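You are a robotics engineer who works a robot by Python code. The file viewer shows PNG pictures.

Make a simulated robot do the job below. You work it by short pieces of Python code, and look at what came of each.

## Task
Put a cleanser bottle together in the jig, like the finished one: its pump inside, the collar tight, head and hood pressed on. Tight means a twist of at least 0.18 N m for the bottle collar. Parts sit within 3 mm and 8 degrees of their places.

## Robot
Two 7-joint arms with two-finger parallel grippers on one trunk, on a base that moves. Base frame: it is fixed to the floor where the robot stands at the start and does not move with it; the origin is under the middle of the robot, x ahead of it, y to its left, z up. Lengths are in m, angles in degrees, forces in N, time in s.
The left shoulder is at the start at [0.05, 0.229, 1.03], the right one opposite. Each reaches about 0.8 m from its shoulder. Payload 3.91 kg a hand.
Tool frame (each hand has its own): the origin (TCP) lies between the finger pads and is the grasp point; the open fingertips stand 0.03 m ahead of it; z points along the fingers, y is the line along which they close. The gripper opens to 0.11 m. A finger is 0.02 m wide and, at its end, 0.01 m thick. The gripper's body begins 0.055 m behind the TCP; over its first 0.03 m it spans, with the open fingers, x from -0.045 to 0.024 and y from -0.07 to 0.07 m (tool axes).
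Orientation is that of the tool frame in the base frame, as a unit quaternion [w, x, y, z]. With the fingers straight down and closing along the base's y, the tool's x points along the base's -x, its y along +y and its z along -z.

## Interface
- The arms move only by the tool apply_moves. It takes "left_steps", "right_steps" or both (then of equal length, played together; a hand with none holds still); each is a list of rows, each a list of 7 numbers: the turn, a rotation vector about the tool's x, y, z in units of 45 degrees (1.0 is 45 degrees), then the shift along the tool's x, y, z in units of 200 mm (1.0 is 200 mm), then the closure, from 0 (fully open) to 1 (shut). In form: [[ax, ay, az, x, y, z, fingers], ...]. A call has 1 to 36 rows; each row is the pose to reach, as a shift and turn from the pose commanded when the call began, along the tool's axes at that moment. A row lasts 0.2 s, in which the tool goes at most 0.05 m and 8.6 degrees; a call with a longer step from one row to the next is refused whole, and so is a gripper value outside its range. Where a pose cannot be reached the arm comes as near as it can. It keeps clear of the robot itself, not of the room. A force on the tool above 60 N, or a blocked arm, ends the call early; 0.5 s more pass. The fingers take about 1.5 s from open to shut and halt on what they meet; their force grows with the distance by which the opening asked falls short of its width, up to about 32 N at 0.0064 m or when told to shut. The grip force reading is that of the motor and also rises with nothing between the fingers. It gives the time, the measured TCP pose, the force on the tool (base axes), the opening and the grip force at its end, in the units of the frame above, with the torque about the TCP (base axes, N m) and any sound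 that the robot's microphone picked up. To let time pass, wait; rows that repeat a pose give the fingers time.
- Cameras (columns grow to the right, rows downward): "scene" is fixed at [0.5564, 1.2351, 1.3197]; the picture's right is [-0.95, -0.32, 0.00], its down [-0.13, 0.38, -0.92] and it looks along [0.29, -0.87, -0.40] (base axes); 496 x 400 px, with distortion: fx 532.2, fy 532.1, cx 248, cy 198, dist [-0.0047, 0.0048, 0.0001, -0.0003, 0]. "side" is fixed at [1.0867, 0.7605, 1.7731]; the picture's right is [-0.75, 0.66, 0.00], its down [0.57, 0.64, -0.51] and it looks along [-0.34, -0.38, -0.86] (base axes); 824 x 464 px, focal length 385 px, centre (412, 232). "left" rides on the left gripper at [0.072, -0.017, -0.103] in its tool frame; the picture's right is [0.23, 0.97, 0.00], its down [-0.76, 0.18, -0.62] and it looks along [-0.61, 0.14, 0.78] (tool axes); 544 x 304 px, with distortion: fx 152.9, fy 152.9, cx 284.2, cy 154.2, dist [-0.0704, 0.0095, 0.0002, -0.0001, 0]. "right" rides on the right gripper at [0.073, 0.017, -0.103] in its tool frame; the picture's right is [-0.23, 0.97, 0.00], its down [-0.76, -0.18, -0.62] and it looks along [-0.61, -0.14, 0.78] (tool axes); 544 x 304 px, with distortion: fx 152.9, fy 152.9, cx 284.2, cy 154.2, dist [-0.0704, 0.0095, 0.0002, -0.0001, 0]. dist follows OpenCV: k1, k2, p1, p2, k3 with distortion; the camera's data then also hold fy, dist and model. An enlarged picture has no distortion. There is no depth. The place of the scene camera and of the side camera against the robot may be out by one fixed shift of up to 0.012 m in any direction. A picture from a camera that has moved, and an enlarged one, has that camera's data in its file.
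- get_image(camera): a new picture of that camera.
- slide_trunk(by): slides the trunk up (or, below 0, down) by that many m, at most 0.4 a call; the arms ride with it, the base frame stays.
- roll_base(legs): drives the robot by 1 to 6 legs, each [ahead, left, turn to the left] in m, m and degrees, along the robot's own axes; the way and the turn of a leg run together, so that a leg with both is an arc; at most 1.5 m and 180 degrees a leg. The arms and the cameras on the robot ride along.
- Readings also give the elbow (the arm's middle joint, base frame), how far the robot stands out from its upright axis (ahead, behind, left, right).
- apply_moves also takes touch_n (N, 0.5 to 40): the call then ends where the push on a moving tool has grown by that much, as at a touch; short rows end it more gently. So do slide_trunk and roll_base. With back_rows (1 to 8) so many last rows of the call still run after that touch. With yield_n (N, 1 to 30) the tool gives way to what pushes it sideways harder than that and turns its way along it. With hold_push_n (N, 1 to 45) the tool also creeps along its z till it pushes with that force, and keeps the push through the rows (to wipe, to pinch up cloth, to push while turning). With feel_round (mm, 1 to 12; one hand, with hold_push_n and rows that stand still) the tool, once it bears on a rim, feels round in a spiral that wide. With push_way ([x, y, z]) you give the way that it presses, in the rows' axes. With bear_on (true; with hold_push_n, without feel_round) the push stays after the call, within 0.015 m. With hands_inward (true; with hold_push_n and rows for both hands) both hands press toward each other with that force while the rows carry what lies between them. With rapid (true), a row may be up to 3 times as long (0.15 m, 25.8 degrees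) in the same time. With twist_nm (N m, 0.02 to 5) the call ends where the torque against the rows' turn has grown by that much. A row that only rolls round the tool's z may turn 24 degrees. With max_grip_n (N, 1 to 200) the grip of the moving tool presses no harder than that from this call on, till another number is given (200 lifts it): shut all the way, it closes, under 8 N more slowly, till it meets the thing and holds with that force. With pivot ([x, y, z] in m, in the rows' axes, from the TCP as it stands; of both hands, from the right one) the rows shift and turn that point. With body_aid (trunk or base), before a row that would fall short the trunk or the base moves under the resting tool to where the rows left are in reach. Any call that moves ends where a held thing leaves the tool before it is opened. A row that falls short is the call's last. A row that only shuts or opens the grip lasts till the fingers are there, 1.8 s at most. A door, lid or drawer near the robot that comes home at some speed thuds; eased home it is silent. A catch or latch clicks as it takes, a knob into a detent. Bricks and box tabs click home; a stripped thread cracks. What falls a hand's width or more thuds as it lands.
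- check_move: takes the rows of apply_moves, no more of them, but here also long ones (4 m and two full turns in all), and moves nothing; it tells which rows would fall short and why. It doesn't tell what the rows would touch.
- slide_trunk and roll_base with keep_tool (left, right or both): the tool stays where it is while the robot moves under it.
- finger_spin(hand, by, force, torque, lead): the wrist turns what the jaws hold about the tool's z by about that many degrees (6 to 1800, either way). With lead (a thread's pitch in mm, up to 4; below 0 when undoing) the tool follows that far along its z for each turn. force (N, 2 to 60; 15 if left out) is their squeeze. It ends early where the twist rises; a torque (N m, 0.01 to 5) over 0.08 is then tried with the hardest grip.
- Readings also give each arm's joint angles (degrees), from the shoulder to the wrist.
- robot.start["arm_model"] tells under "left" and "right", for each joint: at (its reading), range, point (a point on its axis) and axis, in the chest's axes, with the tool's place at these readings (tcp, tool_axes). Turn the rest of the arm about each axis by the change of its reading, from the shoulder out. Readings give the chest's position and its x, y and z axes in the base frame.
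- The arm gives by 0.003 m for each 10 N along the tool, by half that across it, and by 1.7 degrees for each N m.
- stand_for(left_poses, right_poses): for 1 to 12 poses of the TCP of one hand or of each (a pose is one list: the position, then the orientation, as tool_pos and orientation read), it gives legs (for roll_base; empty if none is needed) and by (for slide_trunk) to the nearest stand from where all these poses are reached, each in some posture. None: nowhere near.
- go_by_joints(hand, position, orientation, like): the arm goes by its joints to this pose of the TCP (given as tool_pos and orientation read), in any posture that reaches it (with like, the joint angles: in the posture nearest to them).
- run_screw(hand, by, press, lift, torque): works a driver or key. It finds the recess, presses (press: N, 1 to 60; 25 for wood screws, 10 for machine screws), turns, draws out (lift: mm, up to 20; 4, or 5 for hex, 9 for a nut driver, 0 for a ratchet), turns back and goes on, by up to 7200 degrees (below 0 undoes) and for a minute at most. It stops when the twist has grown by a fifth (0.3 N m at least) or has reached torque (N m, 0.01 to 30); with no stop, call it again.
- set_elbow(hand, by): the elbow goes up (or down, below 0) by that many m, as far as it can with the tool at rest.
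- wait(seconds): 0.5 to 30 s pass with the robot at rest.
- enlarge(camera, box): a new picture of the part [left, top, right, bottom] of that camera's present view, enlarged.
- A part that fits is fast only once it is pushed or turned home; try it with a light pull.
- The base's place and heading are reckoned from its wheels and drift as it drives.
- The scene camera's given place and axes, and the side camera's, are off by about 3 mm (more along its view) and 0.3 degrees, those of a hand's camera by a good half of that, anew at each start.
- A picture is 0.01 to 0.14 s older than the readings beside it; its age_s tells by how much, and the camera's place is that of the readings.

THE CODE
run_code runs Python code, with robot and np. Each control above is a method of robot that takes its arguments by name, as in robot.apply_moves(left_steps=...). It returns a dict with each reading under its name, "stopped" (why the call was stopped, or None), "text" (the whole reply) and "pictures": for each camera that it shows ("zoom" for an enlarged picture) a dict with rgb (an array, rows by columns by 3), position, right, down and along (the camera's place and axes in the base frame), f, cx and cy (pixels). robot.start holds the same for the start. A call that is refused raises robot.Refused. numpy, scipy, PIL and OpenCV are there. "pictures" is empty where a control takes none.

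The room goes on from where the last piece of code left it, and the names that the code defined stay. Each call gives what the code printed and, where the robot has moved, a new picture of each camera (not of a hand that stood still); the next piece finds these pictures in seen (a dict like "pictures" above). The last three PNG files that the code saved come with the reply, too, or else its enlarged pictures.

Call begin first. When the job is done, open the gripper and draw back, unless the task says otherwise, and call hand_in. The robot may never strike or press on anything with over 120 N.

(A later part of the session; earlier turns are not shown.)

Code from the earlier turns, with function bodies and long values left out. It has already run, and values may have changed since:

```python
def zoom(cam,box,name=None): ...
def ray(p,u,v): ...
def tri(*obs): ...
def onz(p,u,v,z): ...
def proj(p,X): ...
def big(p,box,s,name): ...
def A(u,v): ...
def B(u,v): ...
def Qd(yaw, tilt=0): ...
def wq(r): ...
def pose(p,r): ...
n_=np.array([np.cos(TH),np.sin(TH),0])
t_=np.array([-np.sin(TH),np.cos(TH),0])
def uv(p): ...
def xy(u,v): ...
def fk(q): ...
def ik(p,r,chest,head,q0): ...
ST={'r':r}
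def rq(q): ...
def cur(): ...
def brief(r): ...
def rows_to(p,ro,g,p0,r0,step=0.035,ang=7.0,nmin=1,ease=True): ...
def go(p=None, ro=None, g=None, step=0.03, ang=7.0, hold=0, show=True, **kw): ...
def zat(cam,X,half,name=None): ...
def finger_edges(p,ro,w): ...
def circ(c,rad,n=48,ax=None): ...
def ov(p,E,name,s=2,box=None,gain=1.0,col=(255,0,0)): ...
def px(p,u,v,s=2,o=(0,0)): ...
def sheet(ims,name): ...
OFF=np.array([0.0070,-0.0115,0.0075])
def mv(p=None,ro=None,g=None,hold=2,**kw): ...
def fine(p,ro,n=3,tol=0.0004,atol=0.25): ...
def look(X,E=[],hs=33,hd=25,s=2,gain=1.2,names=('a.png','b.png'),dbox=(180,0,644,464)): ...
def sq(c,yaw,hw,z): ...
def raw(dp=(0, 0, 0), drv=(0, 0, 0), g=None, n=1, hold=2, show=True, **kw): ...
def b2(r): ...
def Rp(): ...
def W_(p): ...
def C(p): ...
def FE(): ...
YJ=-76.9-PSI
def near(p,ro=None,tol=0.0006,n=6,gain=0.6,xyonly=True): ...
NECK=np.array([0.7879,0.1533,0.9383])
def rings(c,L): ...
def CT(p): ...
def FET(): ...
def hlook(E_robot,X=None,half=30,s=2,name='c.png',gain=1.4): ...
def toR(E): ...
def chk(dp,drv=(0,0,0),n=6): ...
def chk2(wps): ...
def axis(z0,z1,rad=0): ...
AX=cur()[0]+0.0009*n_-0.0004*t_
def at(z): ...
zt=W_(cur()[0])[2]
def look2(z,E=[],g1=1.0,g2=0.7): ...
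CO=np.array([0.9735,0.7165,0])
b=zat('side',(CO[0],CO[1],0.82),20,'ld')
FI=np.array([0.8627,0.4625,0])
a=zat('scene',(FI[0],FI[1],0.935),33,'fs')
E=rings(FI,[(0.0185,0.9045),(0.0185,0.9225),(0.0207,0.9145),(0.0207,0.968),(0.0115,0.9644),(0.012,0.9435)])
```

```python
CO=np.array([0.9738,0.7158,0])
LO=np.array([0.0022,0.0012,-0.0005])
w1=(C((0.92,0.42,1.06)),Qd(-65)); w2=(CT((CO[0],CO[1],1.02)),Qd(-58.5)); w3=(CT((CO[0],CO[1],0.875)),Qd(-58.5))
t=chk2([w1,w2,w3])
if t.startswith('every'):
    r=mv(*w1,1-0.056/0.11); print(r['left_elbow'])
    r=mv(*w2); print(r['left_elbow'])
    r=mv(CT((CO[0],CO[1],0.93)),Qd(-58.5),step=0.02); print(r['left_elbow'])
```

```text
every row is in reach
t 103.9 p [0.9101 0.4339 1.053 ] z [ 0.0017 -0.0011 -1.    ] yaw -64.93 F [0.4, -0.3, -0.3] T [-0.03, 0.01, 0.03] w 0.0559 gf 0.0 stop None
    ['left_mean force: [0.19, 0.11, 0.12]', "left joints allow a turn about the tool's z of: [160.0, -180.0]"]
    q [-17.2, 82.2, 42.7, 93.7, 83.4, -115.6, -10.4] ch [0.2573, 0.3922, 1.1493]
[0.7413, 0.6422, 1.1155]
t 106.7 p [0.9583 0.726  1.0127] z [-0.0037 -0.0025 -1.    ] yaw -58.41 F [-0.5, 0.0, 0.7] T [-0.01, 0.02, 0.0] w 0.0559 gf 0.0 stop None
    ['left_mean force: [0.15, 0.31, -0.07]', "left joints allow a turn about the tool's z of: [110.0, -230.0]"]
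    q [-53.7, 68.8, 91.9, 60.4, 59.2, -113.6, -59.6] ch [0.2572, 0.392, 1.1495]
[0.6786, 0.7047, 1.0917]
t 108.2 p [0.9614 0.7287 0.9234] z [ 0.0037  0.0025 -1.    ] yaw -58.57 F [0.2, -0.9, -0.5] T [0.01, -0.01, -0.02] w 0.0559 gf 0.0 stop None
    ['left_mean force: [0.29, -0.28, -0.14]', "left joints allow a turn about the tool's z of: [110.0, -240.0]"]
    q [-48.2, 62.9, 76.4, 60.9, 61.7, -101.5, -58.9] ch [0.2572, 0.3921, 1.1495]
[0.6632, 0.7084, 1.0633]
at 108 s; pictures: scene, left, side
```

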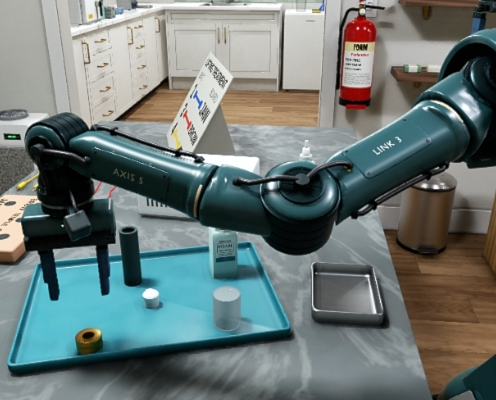

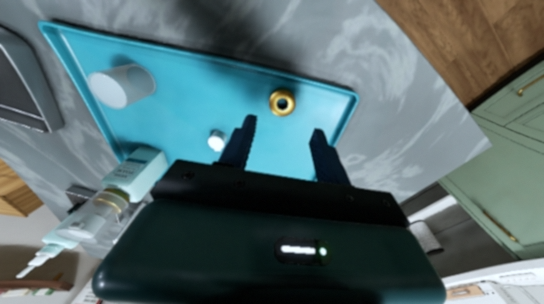

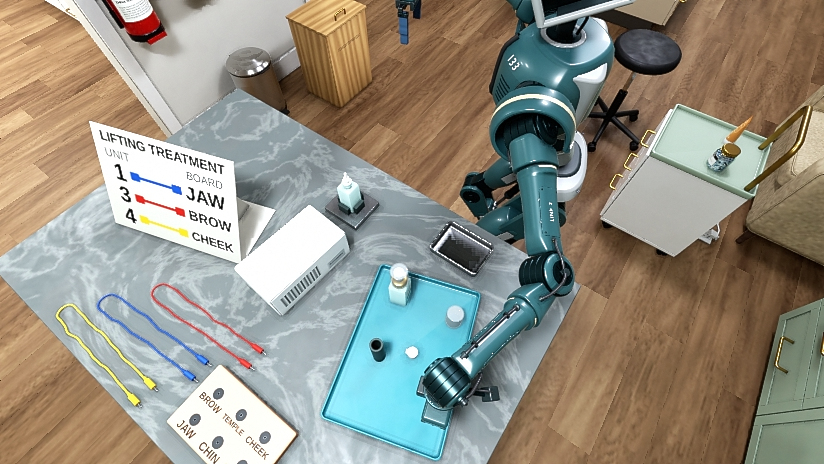

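```python
r=mv(CT((CO[0],CO[1],0.866)),Qd(-58.5),step=0.015)
near(CT((CO[0],CO[1],0.866)),Qd(-58.5))
def hl(E_robot,X=None,half=30,s=2,name='c.png',gain=1.4):
    P,Ro=cur(); X=P+Ro.apply([0,0,0.03]) if X is None else X
    p=dict(zat('left',X,half,'lh')); p['position']=p['position']-0.0012*p['right']-0.0018*p['down']
    ov(p,E_robot,name,s,None,gain); return p
E=rings(CO,[(0.0185,0.829),(0.0085,0.8305)])
a=zat('scene',(CO[0],CO[1],0.835),38,'ls'); ov(a,FET()+E,'a.png',2,None,1.2)
P,Ro=cur(); p=hl(finger_edges(P,Ro,ST['r']['left_width'])+toR(E),half=36)
```

```text
t 109.7 p [0.9601 0.7287 0.8599] z [-0.0045  0.0002 -1.    ] yaw -58.57 F [-0.1, -0.6, 0.3] T [0.0, 0.01, 0.01] w 0.0559 gf 0.2 stop None
    ['left_mean force: [0.13, -0.17, -0.37]', "left joints allow a turn about the tool's z of: [110.0, -270.0]"]
    q [-42.9, 60.5, 65.4, 57.5, 62.4, -93.5, -59.9] ch [0.2572, 0.3921, 1.1495]
near 3 [-0.2117 -0.1633  0.3   ]
t 111.8 p [0.9594 0.7281 0.8587] z [-0.0045  0.0002 -1.    ] yaw -58.57 F [0.4, 0.7, -0.5] T [0.02, 0.0, -0.02] w 0.0559 gf 0.0 stop None
    ['left_mean force: [-0.27, 0.0, -0.19]', "left joints allow a turn about the tool's z of: [110.0, -270.0]"]
at 112 s; pictures: scene, left, side, a.png, c.png
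```

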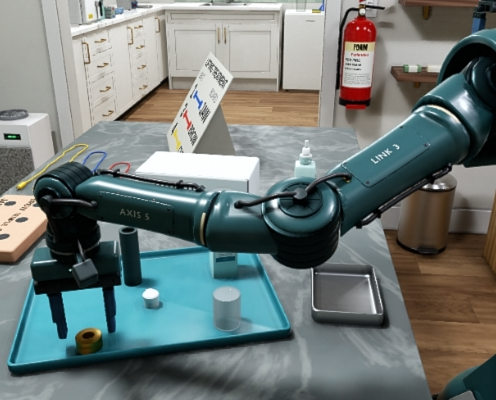

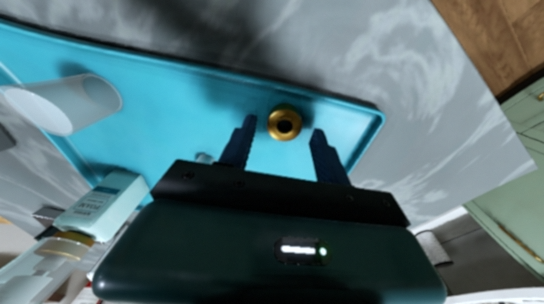

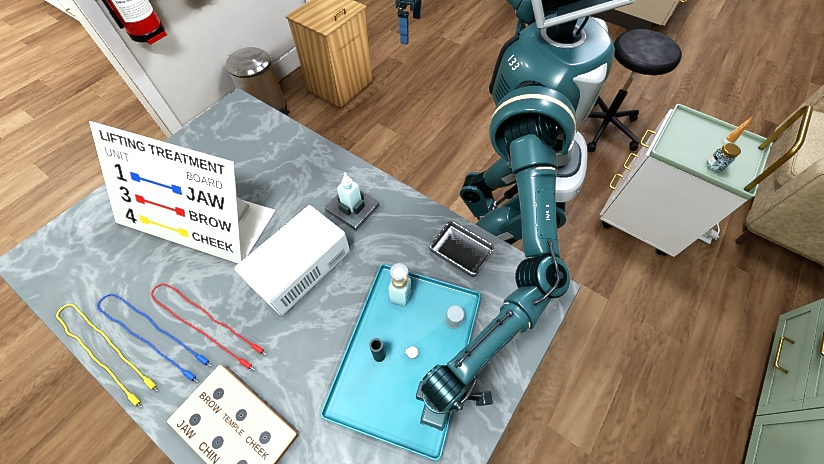

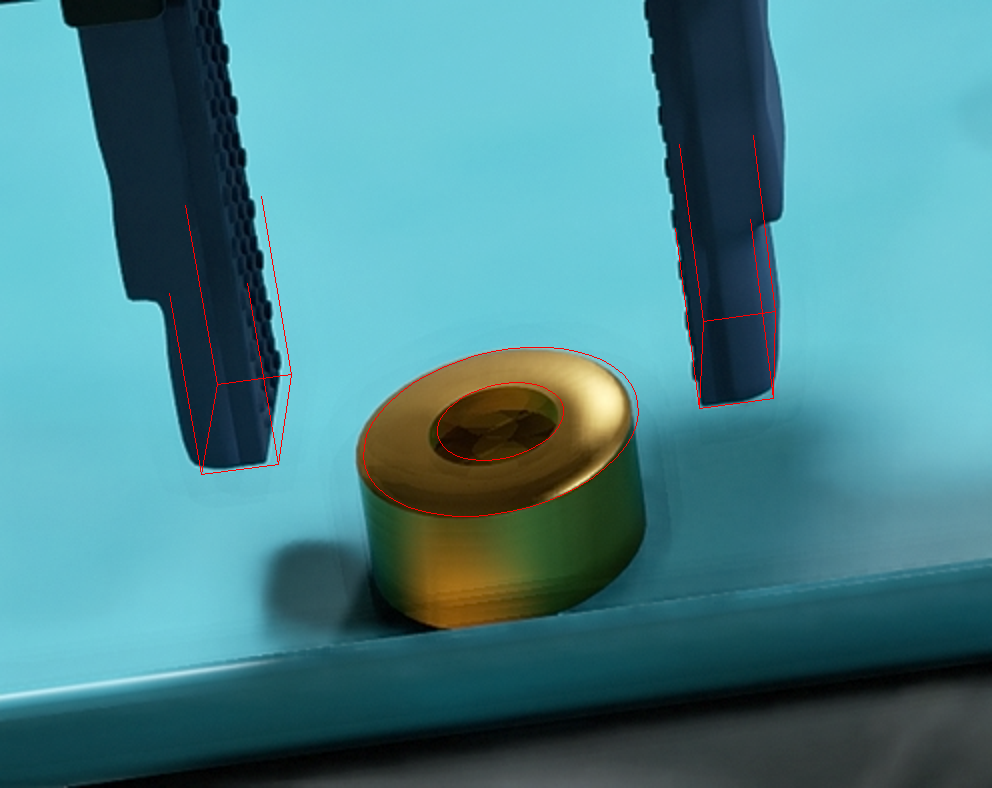

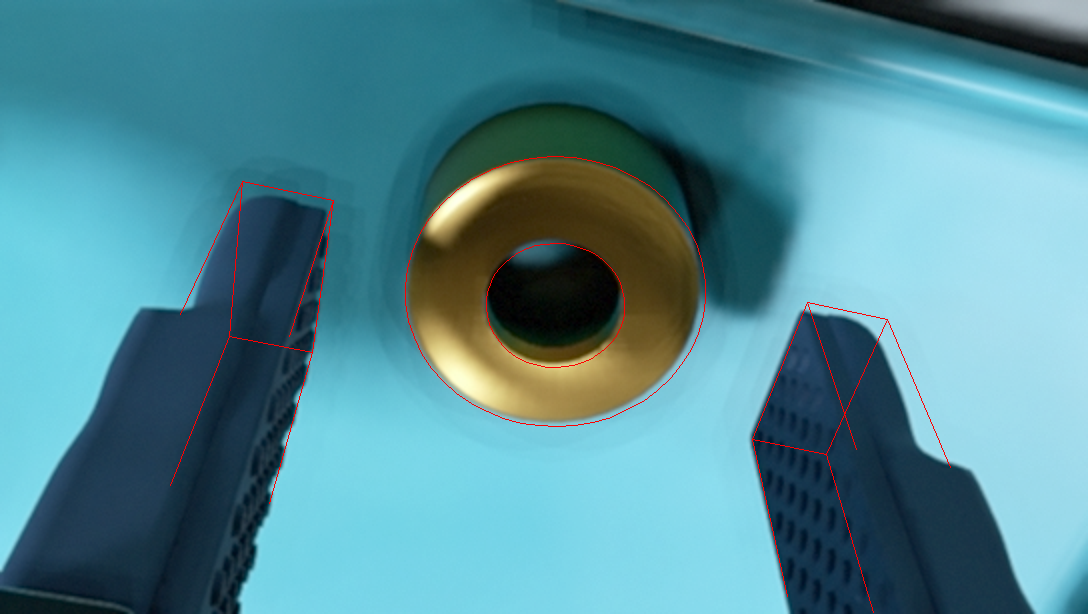

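```python
tg=CT((CO[0],CO[1],0.8445))
r=raw(tg-cur()[0],n=6,g=1-0.046/0.11,touch_n=3)
near(tg,tol=0.0005)
r=raw(g=1.0,hold=4,max_grip_n=18)
GC=cur()
p=hl([],half=30,name='c.png')
if 0.033<r['left_width']<0.039:
    r=raw((0,0,0.02),n=3); r=raw((0,0,0.16),n=8)
```

```text
t 113.6 p [0.9592 0.7276 0.8384] z [-0.0045  0.0002 -1.    ] yaw -58.57 F [0.2, -0.1, -0.3] T [0.0, -0.02, 0.01] w 0.0458 gf 0.0 stop None
    ['left_mean force: [0.69, -0.05, 0.2]', "left joints allow a turn about the tool's z of: [110.0, -270.0]"]
near 0 [-0.0117  0.3367 -0.9   ]
t 113.6 p [0.9592 0.7276 0.8384] z [-0.0045  0.0002 -1.    ] yaw -58.57 F [0.2, -0.1, -0.3] T [0.0, -0.02, 0.01] w 0.0458 gf 0.0 stop None
    ['left_mean force: [0.69, -0.05, 0.2]', "left joints allow a turn about the tool's z of: [110.0, -270.0]"]
t 115.4 p [0.9592 0.7276 0.8383] z [-0.0045  0.0002 -1.    ] yaw -58.57 F [0.1, 0.0, 1.2] T [0.03, 0.01, 0.03] w 0.0364 gf 19.0 stop None
    ['left_mean force: [-0.03, -0.01, 0.03]', "left joints allow a turn about the tool's z of: [110.0, -270.0]"]
t 116.5 p [0.9586 0.7262 0.8568] z [-0.0045  0.0002 -1.    ] yaw -58.57 F [-0.1, 0.6, -0.7] T [0.0, -0.05, 0.04] w 0.0359 gf 18.4 stop None
    ['left_mean force: [0.13, -0.02, -0.05]', "left joints allow a turn about the tool's z of: [110.0, -270.0]"]
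t 118.6 p [0.9593 0.7276 1.0168] z [-0.0045  0.0002 -1.    ] yaw -58.57 F [0.8, 0.3, -1.4] T [0.01, 0.01, -0.01] w 0.0359 gf 18.9 stop None
    ['left_mean force: [-0.46, 0.1, 0.29]', "left joints allow a turn about the tool's z of: [110.0, -230.0]"]
at 119 s; pictures: scene, left, side, c.png
```

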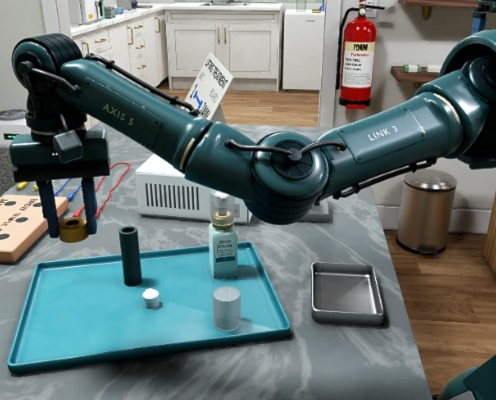

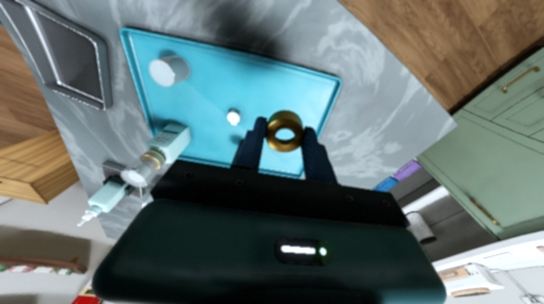

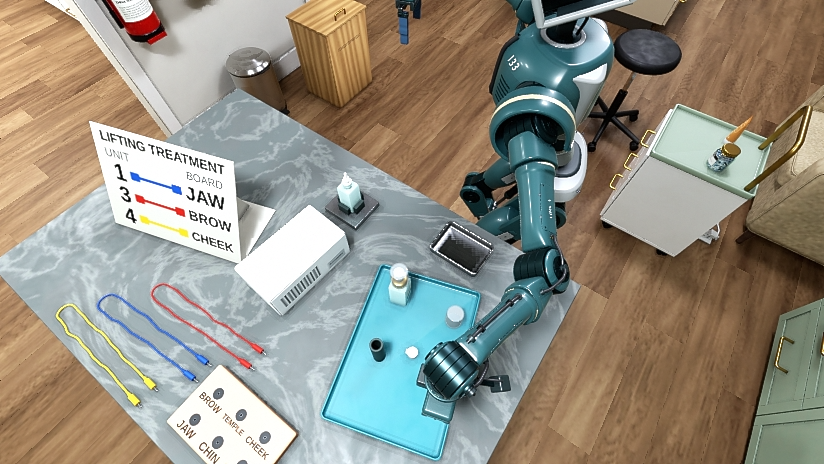

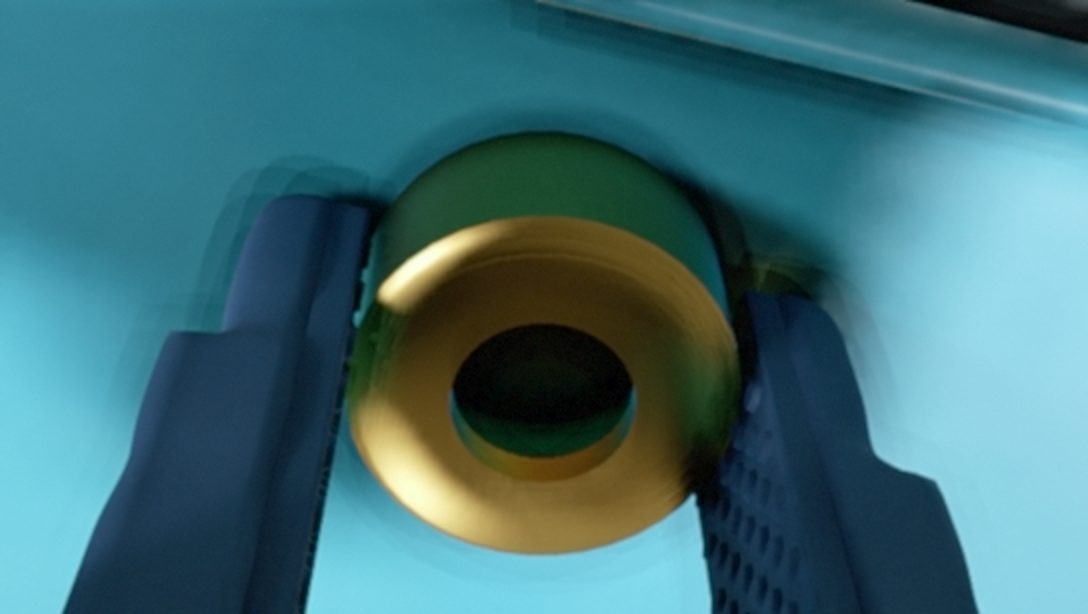

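```python
w1=(C((0.95,0.45,1.06)),Qd(-65)); w2=(C((NECK[0],NECK[1],1.06)),Qd(YJ))
t=chk2([w1,w2])
if t.startswith('every'):
    r=mv(*w1); r=mv(*w2,step=0.025)
    r=mv(C((NECK[0],NECK[1],1.015)),Qd(YJ),step=0.015)
    near(C((NECK[0],NECK[1],1.015)),Qd(YJ),tol=0.0005)
zt=W_(cur()[0])[2]
def colE(zt): return rings(NECK,[(0.0185,zt-0.0345),(0.0185,zt-0.0165),(0.0085,zt-0.015)])
a,b=look2(0.98,colE(zt),1.2,1.0)
```

```text
every row is in reach
t 121.1 p [0.9408 0.4614 1.0513] z [ 0.0044 -0.0005 -1.    ] yaw -64.93 F [0.8, -0.1, 0.0] T [0.03, -0.02, 0.01] w 0.0359 gf 19.3 stop None
    ['left_mean force: [-0.02, -0.56, -0.56]', "left joints allow a turn about the tool's z of: [150.0, -190.0]"]
    q [-51.9, 84.6, 73.6, 86.1, 84.7, -111.1, -18.4] ch [0.2559, 0.3921, 1.1454]
t 124.5 p [0.7814 0.1648 1.0542] z [-0.0044  0.0009 -1.    ] yaw -76.51 F [-0.4, -0.7, 0.3] T [-0.02, 0.02, 0.0] w 0.0359 gf 19.0 stop None
    ['left_mean force: [-0.13, -0.44, -0.01]', "left joints allow a turn about the tool's z of: [180.0, -170.0]"]
    q [-52.8, 128.2, 55.2, 93.4, 112.1, -85.1, 13.7] ch [0.257, 0.3931, 1.1489]
t 125.7 p [0.7788 0.1657 1.0082] z [ 0.0031 -0.0025 -1.    ] yaw -76.19 F [0.3, 0.6, 0.1] T [-0.01, -0.01, 0.01] w 0.0359 gf 19.2 stop None
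    ['left_mean force: [-0.32, 0.35, -0.71]', "left joints allow a turn about the tool's z of: [190.0, -170.0]"]
    q [-53.4, 129.1, 48.3, 95.9, 111.2, -76.8, 14.7] ch [0.2572, 0.3928, 1.1463]
near 1 [-0.3322 -0.2112  1.4   ]
t 126.4 p [0.7822 0.1648 1.0061] z [ 0.0028  0.0003 -1.    ] yaw -76.19 F [0.4, -0.5, -0.6] T [-0.01, -0.01, 0.01] w 0.0359 gf 18.5 stop None
    ['left_mean force: [-0.41, 0.25, -0.24]', "left joints allow a turn about the tool's z of: [190.0, -170.0]"]
at 126 s; pictures: scene, left, side, a.png
```

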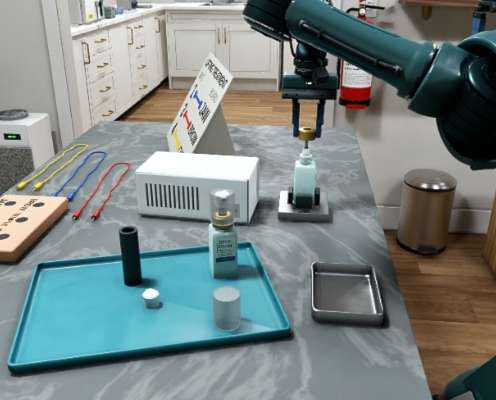

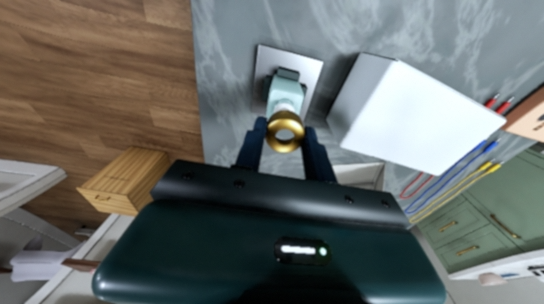

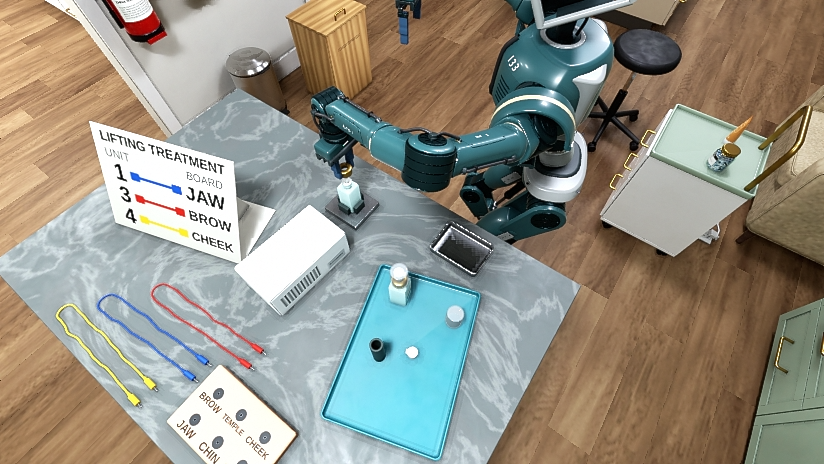

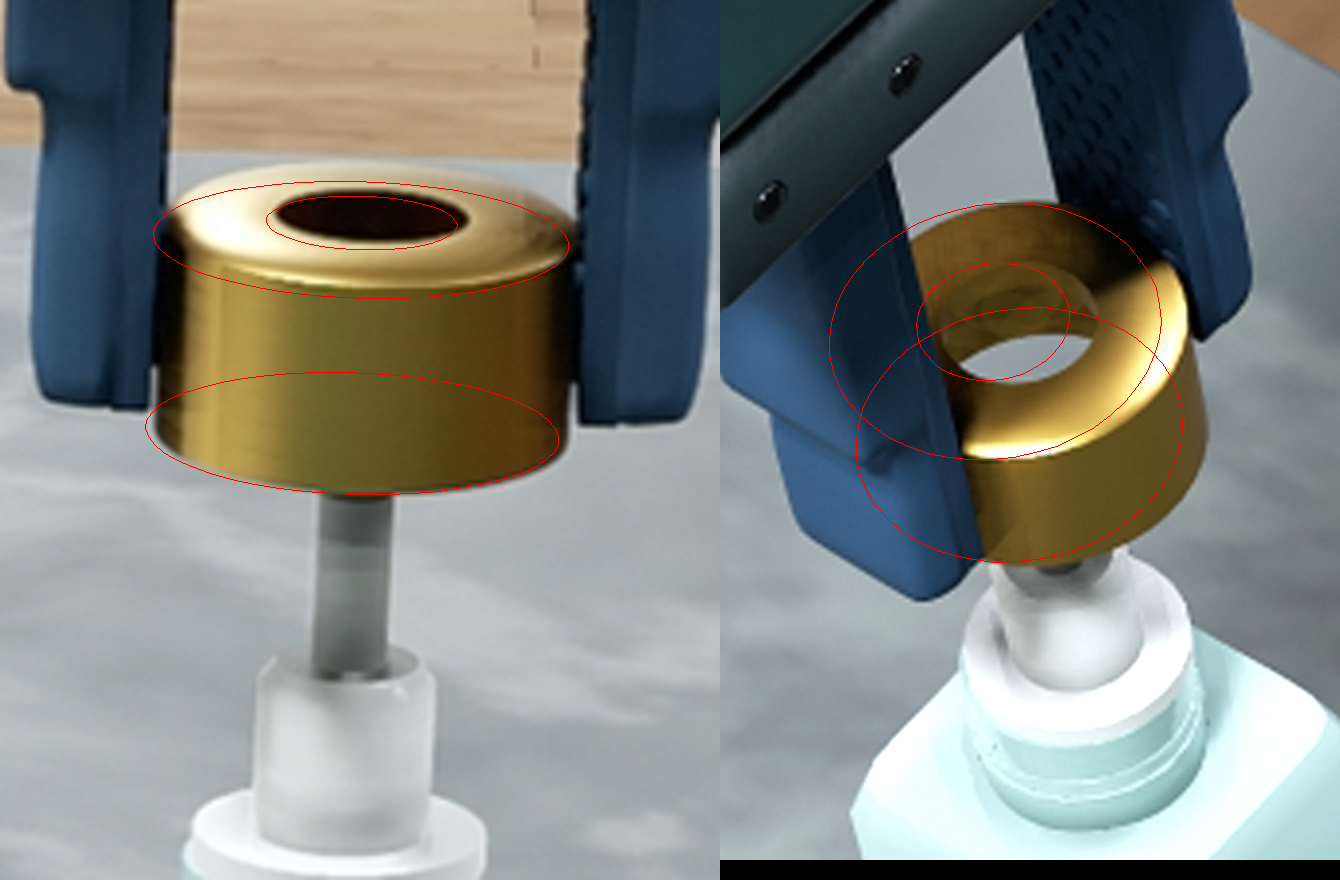

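```python
def ringsAt(dn,dt,L,dz=0): return rings(NECK+dn*n_+dt*t_,[(r_,z+dz) for r_,z in L])
E=FE()+ringsAt(-0.0009,0.0028,[(0.0185,zt-0.0345),(0.0185,zt-0.0165),(0.0085,zt-0.015)],0.0013)
a,b=look2(0.98,E,1.3,1.3)
P,Ro=cur()
p=hl(finger_edges(P,Ro,ST['r']['left_width'])+circ(P+Ro.apply([0,0,0.0137]),0.0085,ax=Ro)+circ(P+Ro.apply([0,0,0.0332]),0.0185,ax=Ro),half=30)
```

```text
at 126 s; pictures: a.png, c.png
```

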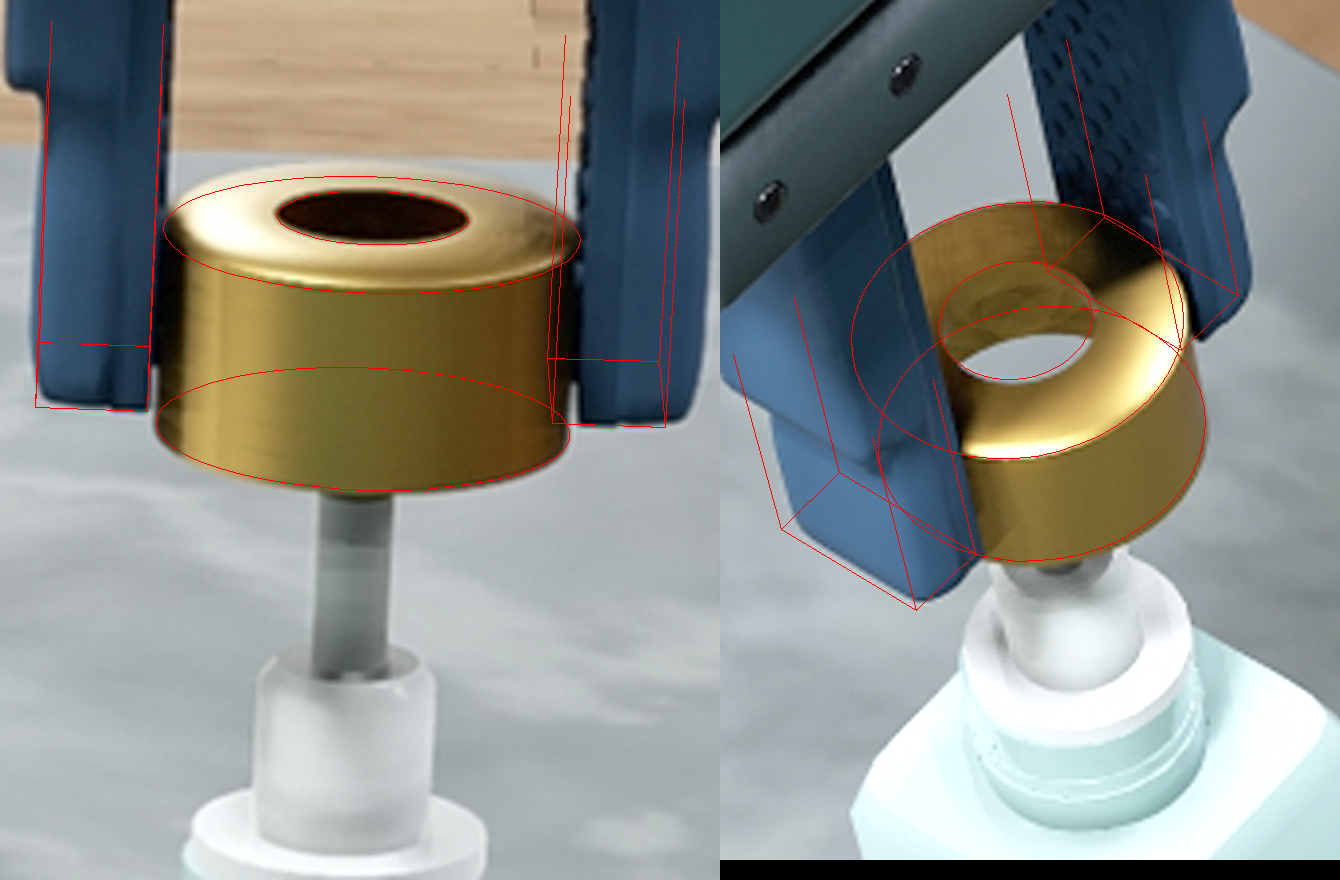

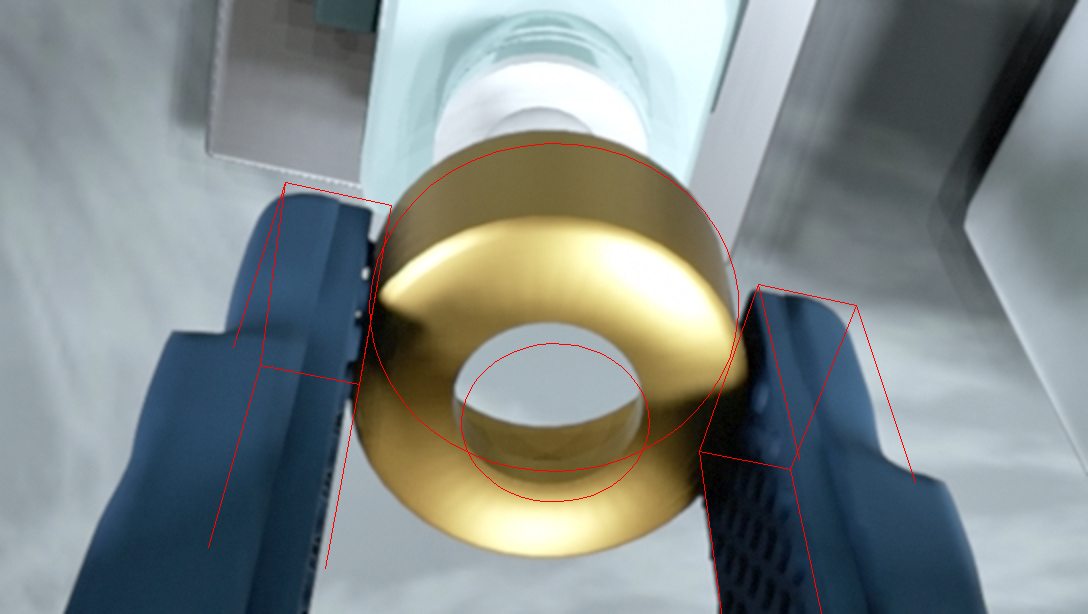

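```python
AX=cur()[0]+0.0008*n_-0.0027*t_
r=raw(at(0.9805)-cur()[0],n=8,touch_n=3)
near(at(0.9805),tol=0.0005)
zt=W_(cur()[0])[2]
def colE(zt): return rings(NECK,[(0.0185,zt-0.0332),(0.0185,zt-0.0152),(0.0085,zt-0.0137)])
a,b=look2(0.955,colE(zt),1.2,1.0)
```

```text
t 128.6 p [0.7843 0.1625 0.9727] z [ 0.0016 -0.0012 -1.    ] yaw -76.19 F [0.3, -0.5, 0.1] T [0.02, 0.0, 0.01] w 0.0359 gf 19.1 stop None
    ['left_mean force: [-0.33, -0.03, -0.36]', "left joints allow a turn about the tool's z of: [180.0, -170.0]"]
near 5 [ 0.2911 -0.4484  0.4   ]
t 132.8 p [0.7833 0.1628 0.9726] z [ 0.0016 -0.0012 -1.    ] yaw -76.19 F [0.5, -0.7, 0.0] T [-0.02, 0.0, -0.01] w 0.0359 gf 19.1 stop None
    ['left_mean force: [-0.14, 0.04, -0.35]', "left joints allow a turn about the tool's z of: [190.0, -170.0]"]
at 133 s; pictures: scene, left, side, a.png
```

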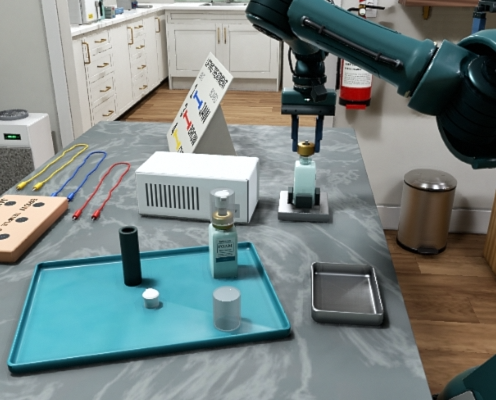

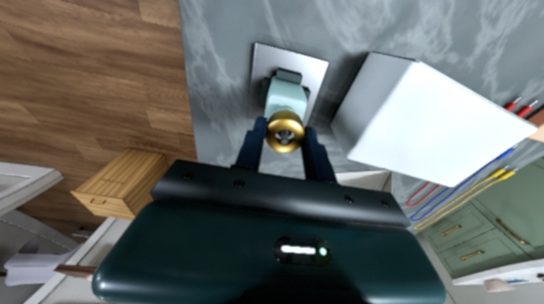

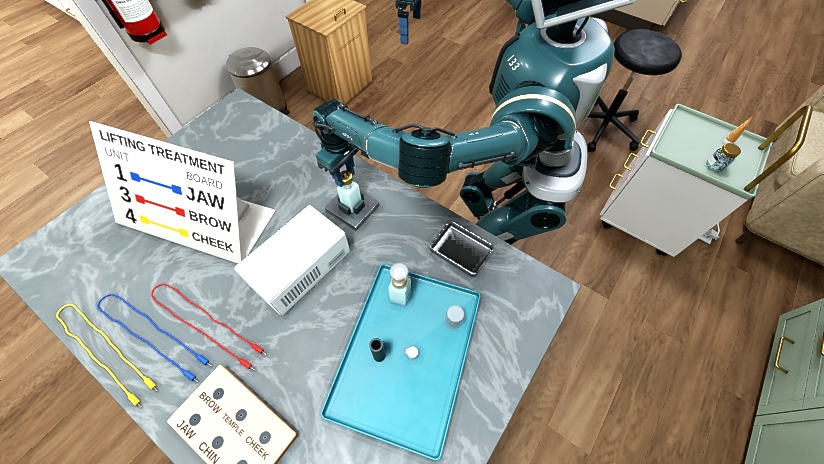

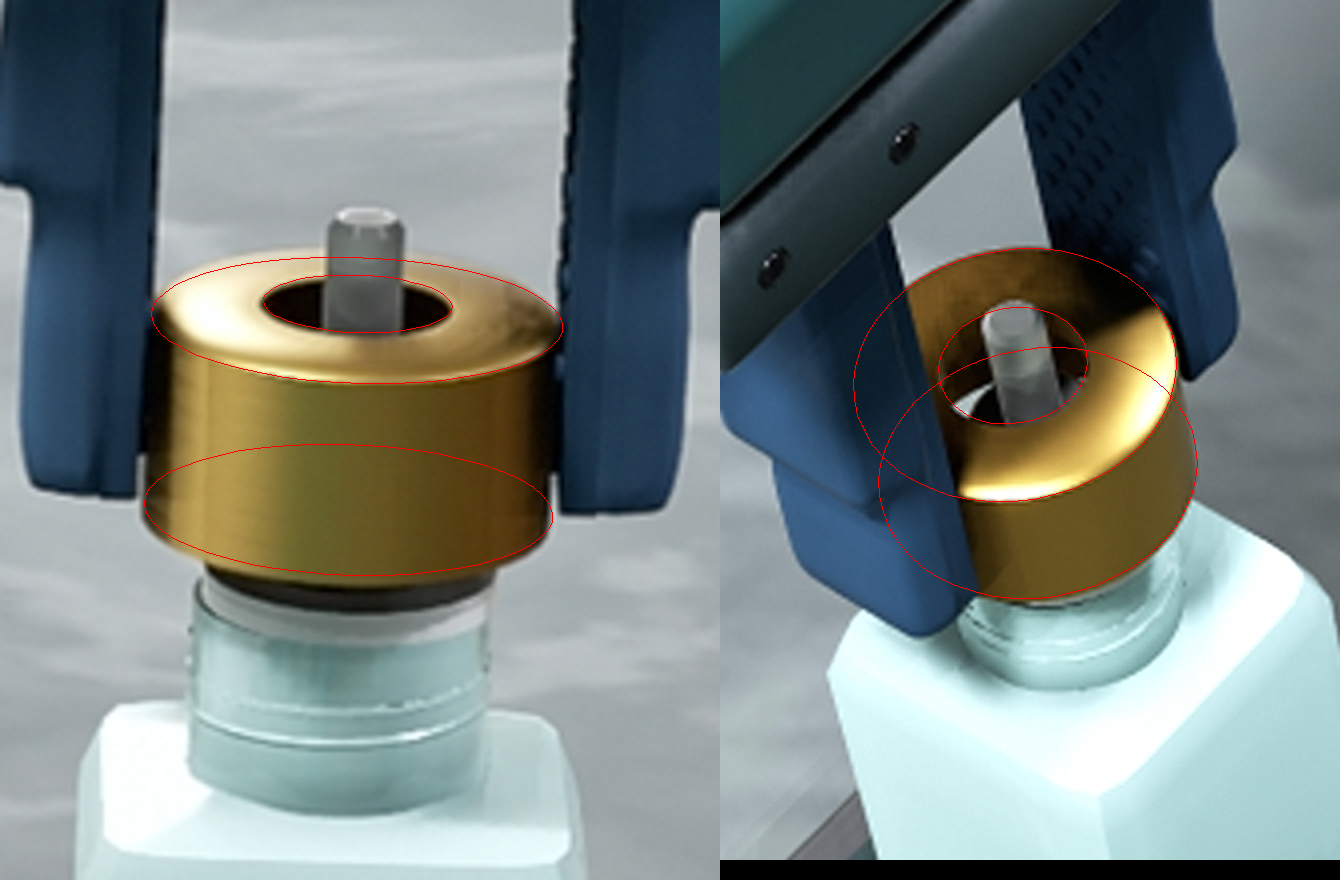

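```python
r=raw((-0.0003,0,-0.021),n=18,touch_n=3)
zt=W_(cur()[0])[2]; print(zt, 'collar bottom',zt-0.0335)
a,b=look2(0.945,colE(zt),1.2,1.0)
```

```text
t 134.6 p [0.7848 0.1631 0.9672] z [ 0.0016 -0.0012 -1.    ] yaw -76.19 F [-0.7, -0.9, 0.1] T [0.02, 0.01, 0.0] w 0.0359 gf 18.9 stop stopped in row 7 (left hand): the force on the tool changed by as much as was asked; the commanded pose now lies on the row's line, as far along as the tool got
    ["left joints allow a turn about the tool's z of: [190.0, -170.0]", "stopped in row 7 (left hand): the force on the tool changed by as much as was asked; the commanded pose now lies on the row's line, as far along as the tool got"]
0.9746999999999999 collar bottom 0.9411999999999999
at 135 s; pictures: scene, left, side, a.png
```

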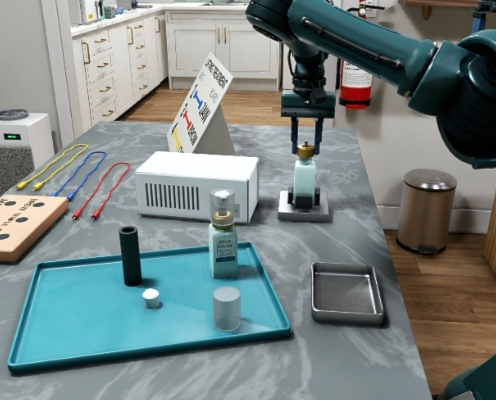

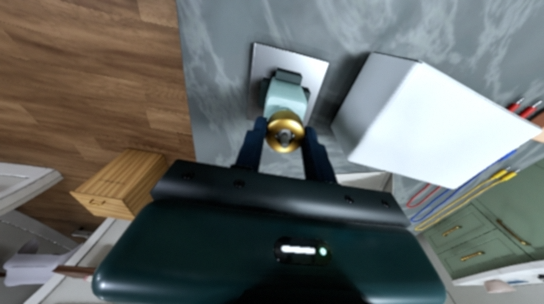

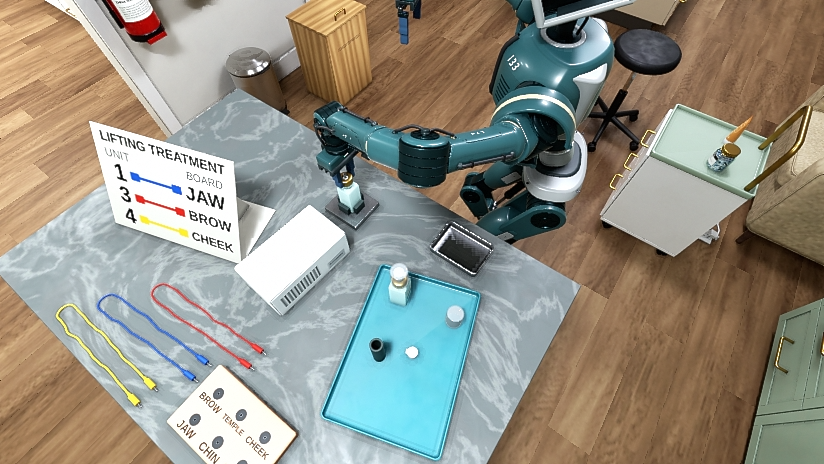

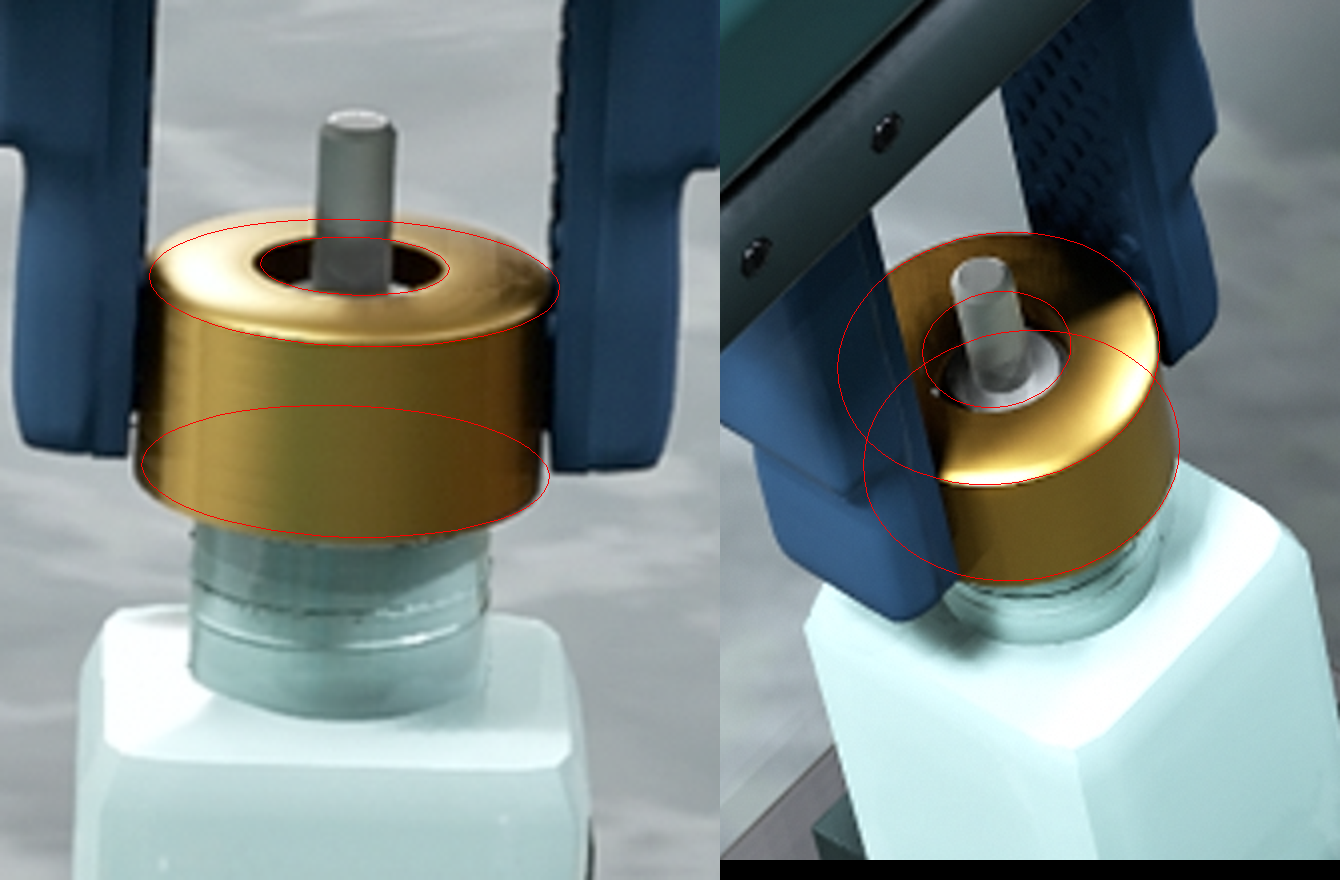

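```python
AX=np.array([0.7832,0.1626,0])
near(at(0.9752),tol=0.0004)
r=raw((0,0,-0.015),n=15,touch_n=4)
zt=W_(cur()[0])[2]; print(zt, 'collar bottom',zt-0.0335)
a,b=look2(0.945,colE(zt),1.2,1.0)
```

```text
near 5 [ 1.3  0.9 -1.4]
t 139.0 p [0.7819 0.1617 0.9691] z [ 0.0028  0.0003 -1.    ] yaw -76.03 F [0.2, 0.2, 0.6] T [0.0, 0.02, 0.02] w 0.0359 gf 18.9 stop None
    ['left_mean force: [0.38, -0.14, -0.07]', "left joints allow a turn about the tool's z of: [190.0, -170.0]"]
t 142.3 p [0.782  0.1629 0.9579] z [ 0.0028  0.0003 -1.    ] yaw -76.03 F [0.4, 0.1, 0.7] T [0.01, 0.02, 0.0] w 0.0359 gf 18.7 stop stopped in row 14 (left hand): the force on the tool changed by as much as was asked; the commanded pose now lies on the row's line, as far along as the tool got
    ["left joints allow a turn about the tool's z of: [190.0, -160.0]", "stopped in row 14 (left hand): the force on the tool changed by as much as was asked; the commanded pose now lies on the row's line, as far along as the tool got"]
0.9653999999999999 collar bottom 0.9319
at 142 s; pictures: scene, left, side, a.png
```

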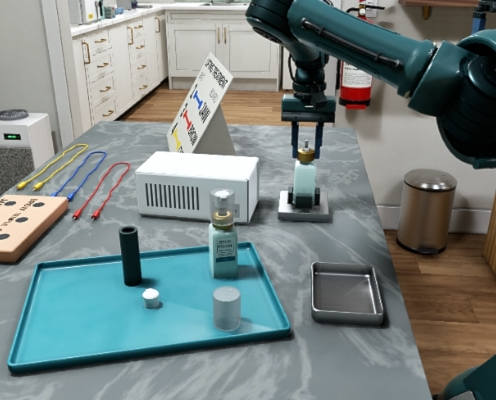

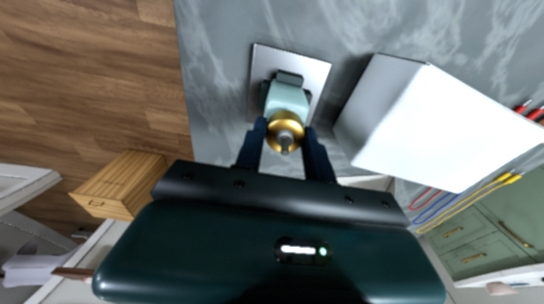

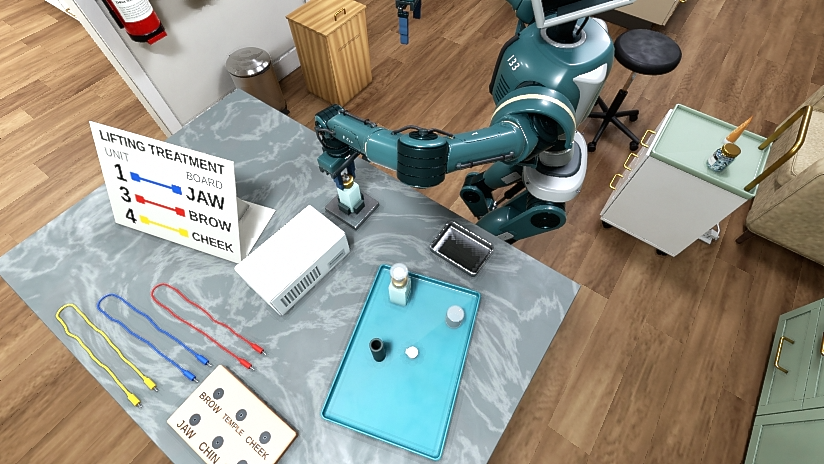

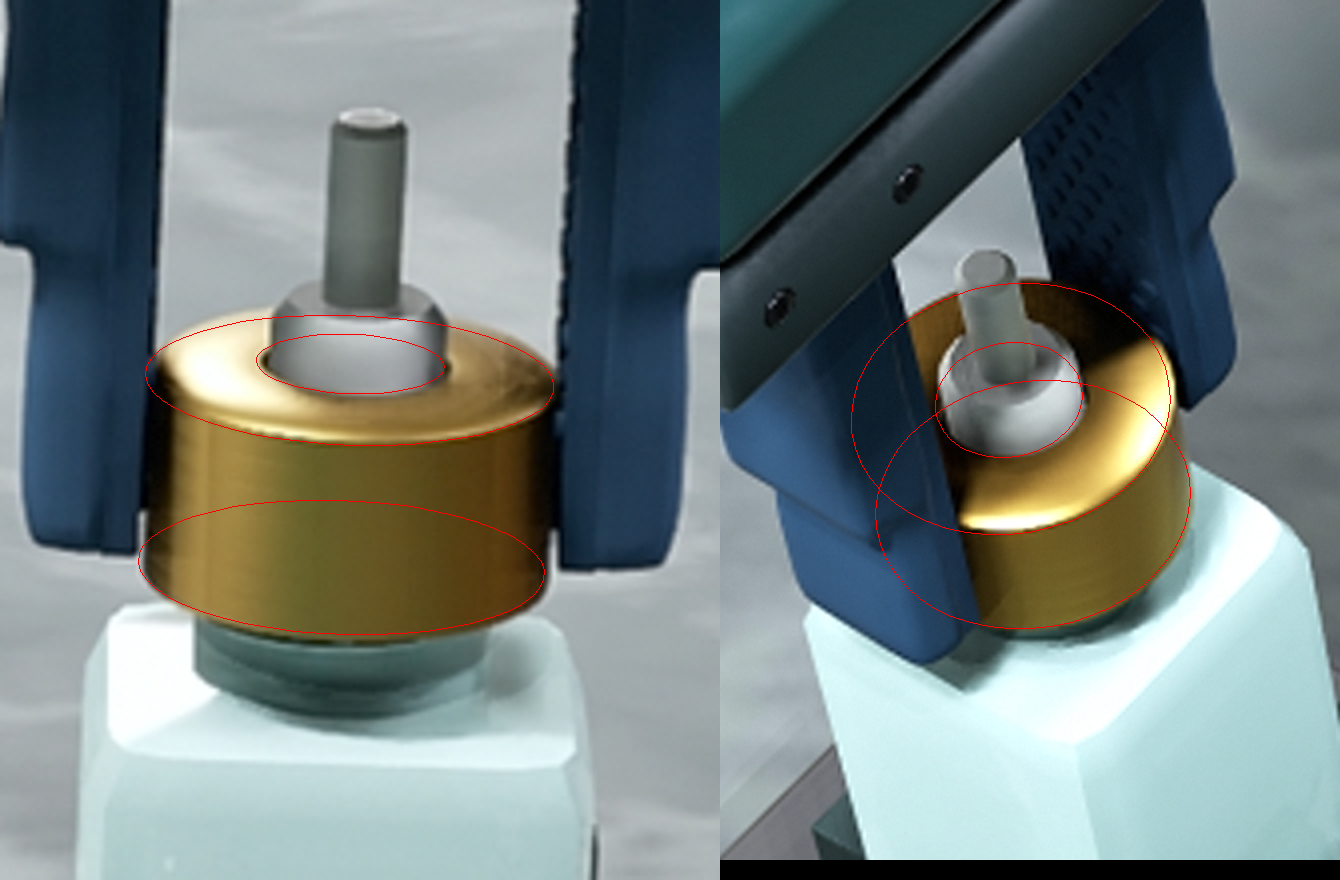

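```python
r=raw(g=1-0.046/0.11,hold=2)
AX=np.array([0.7823,0.1645,0])
near(at(0.9655),tol=0.0005)
zt=W_(cur()[0])[2]
a,b=look2(0.945,FE()+colE(0.9654),1.2,1.2)
```

```text
t 143.2 p [0.782  0.1629 0.9578] z [ 0.0028  0.0003 -1.    ] yaw -76.03 F [0.1, 0.1, 0.1] T [-0.02, -0.02, 0.0] w 0.0458 gf 0.0 stop None
    ['left_mean force: [0.03, 0.11, 0.13]', "left joints allow a turn about the tool's z of: [190.0, -160.0]"]
near 5 [-0.8 -0.4 -0.7]
t 147.4 p [0.7831 0.1649 0.9587] z [ 0.0016 -0.0012 -1.    ] yaw -76.19 F [-0.1, -0.2, 0.7] T [-0.01, 0.02, -0.01] w 0.0458 gf 0.1 stop None
    ['left_mean force: [-0.13, 0.02, 0.28]', "left joints allow a turn about the tool's z of: [190.0, -170.0]"]
at 147 s; pictures: scene, left, side, a.png
```

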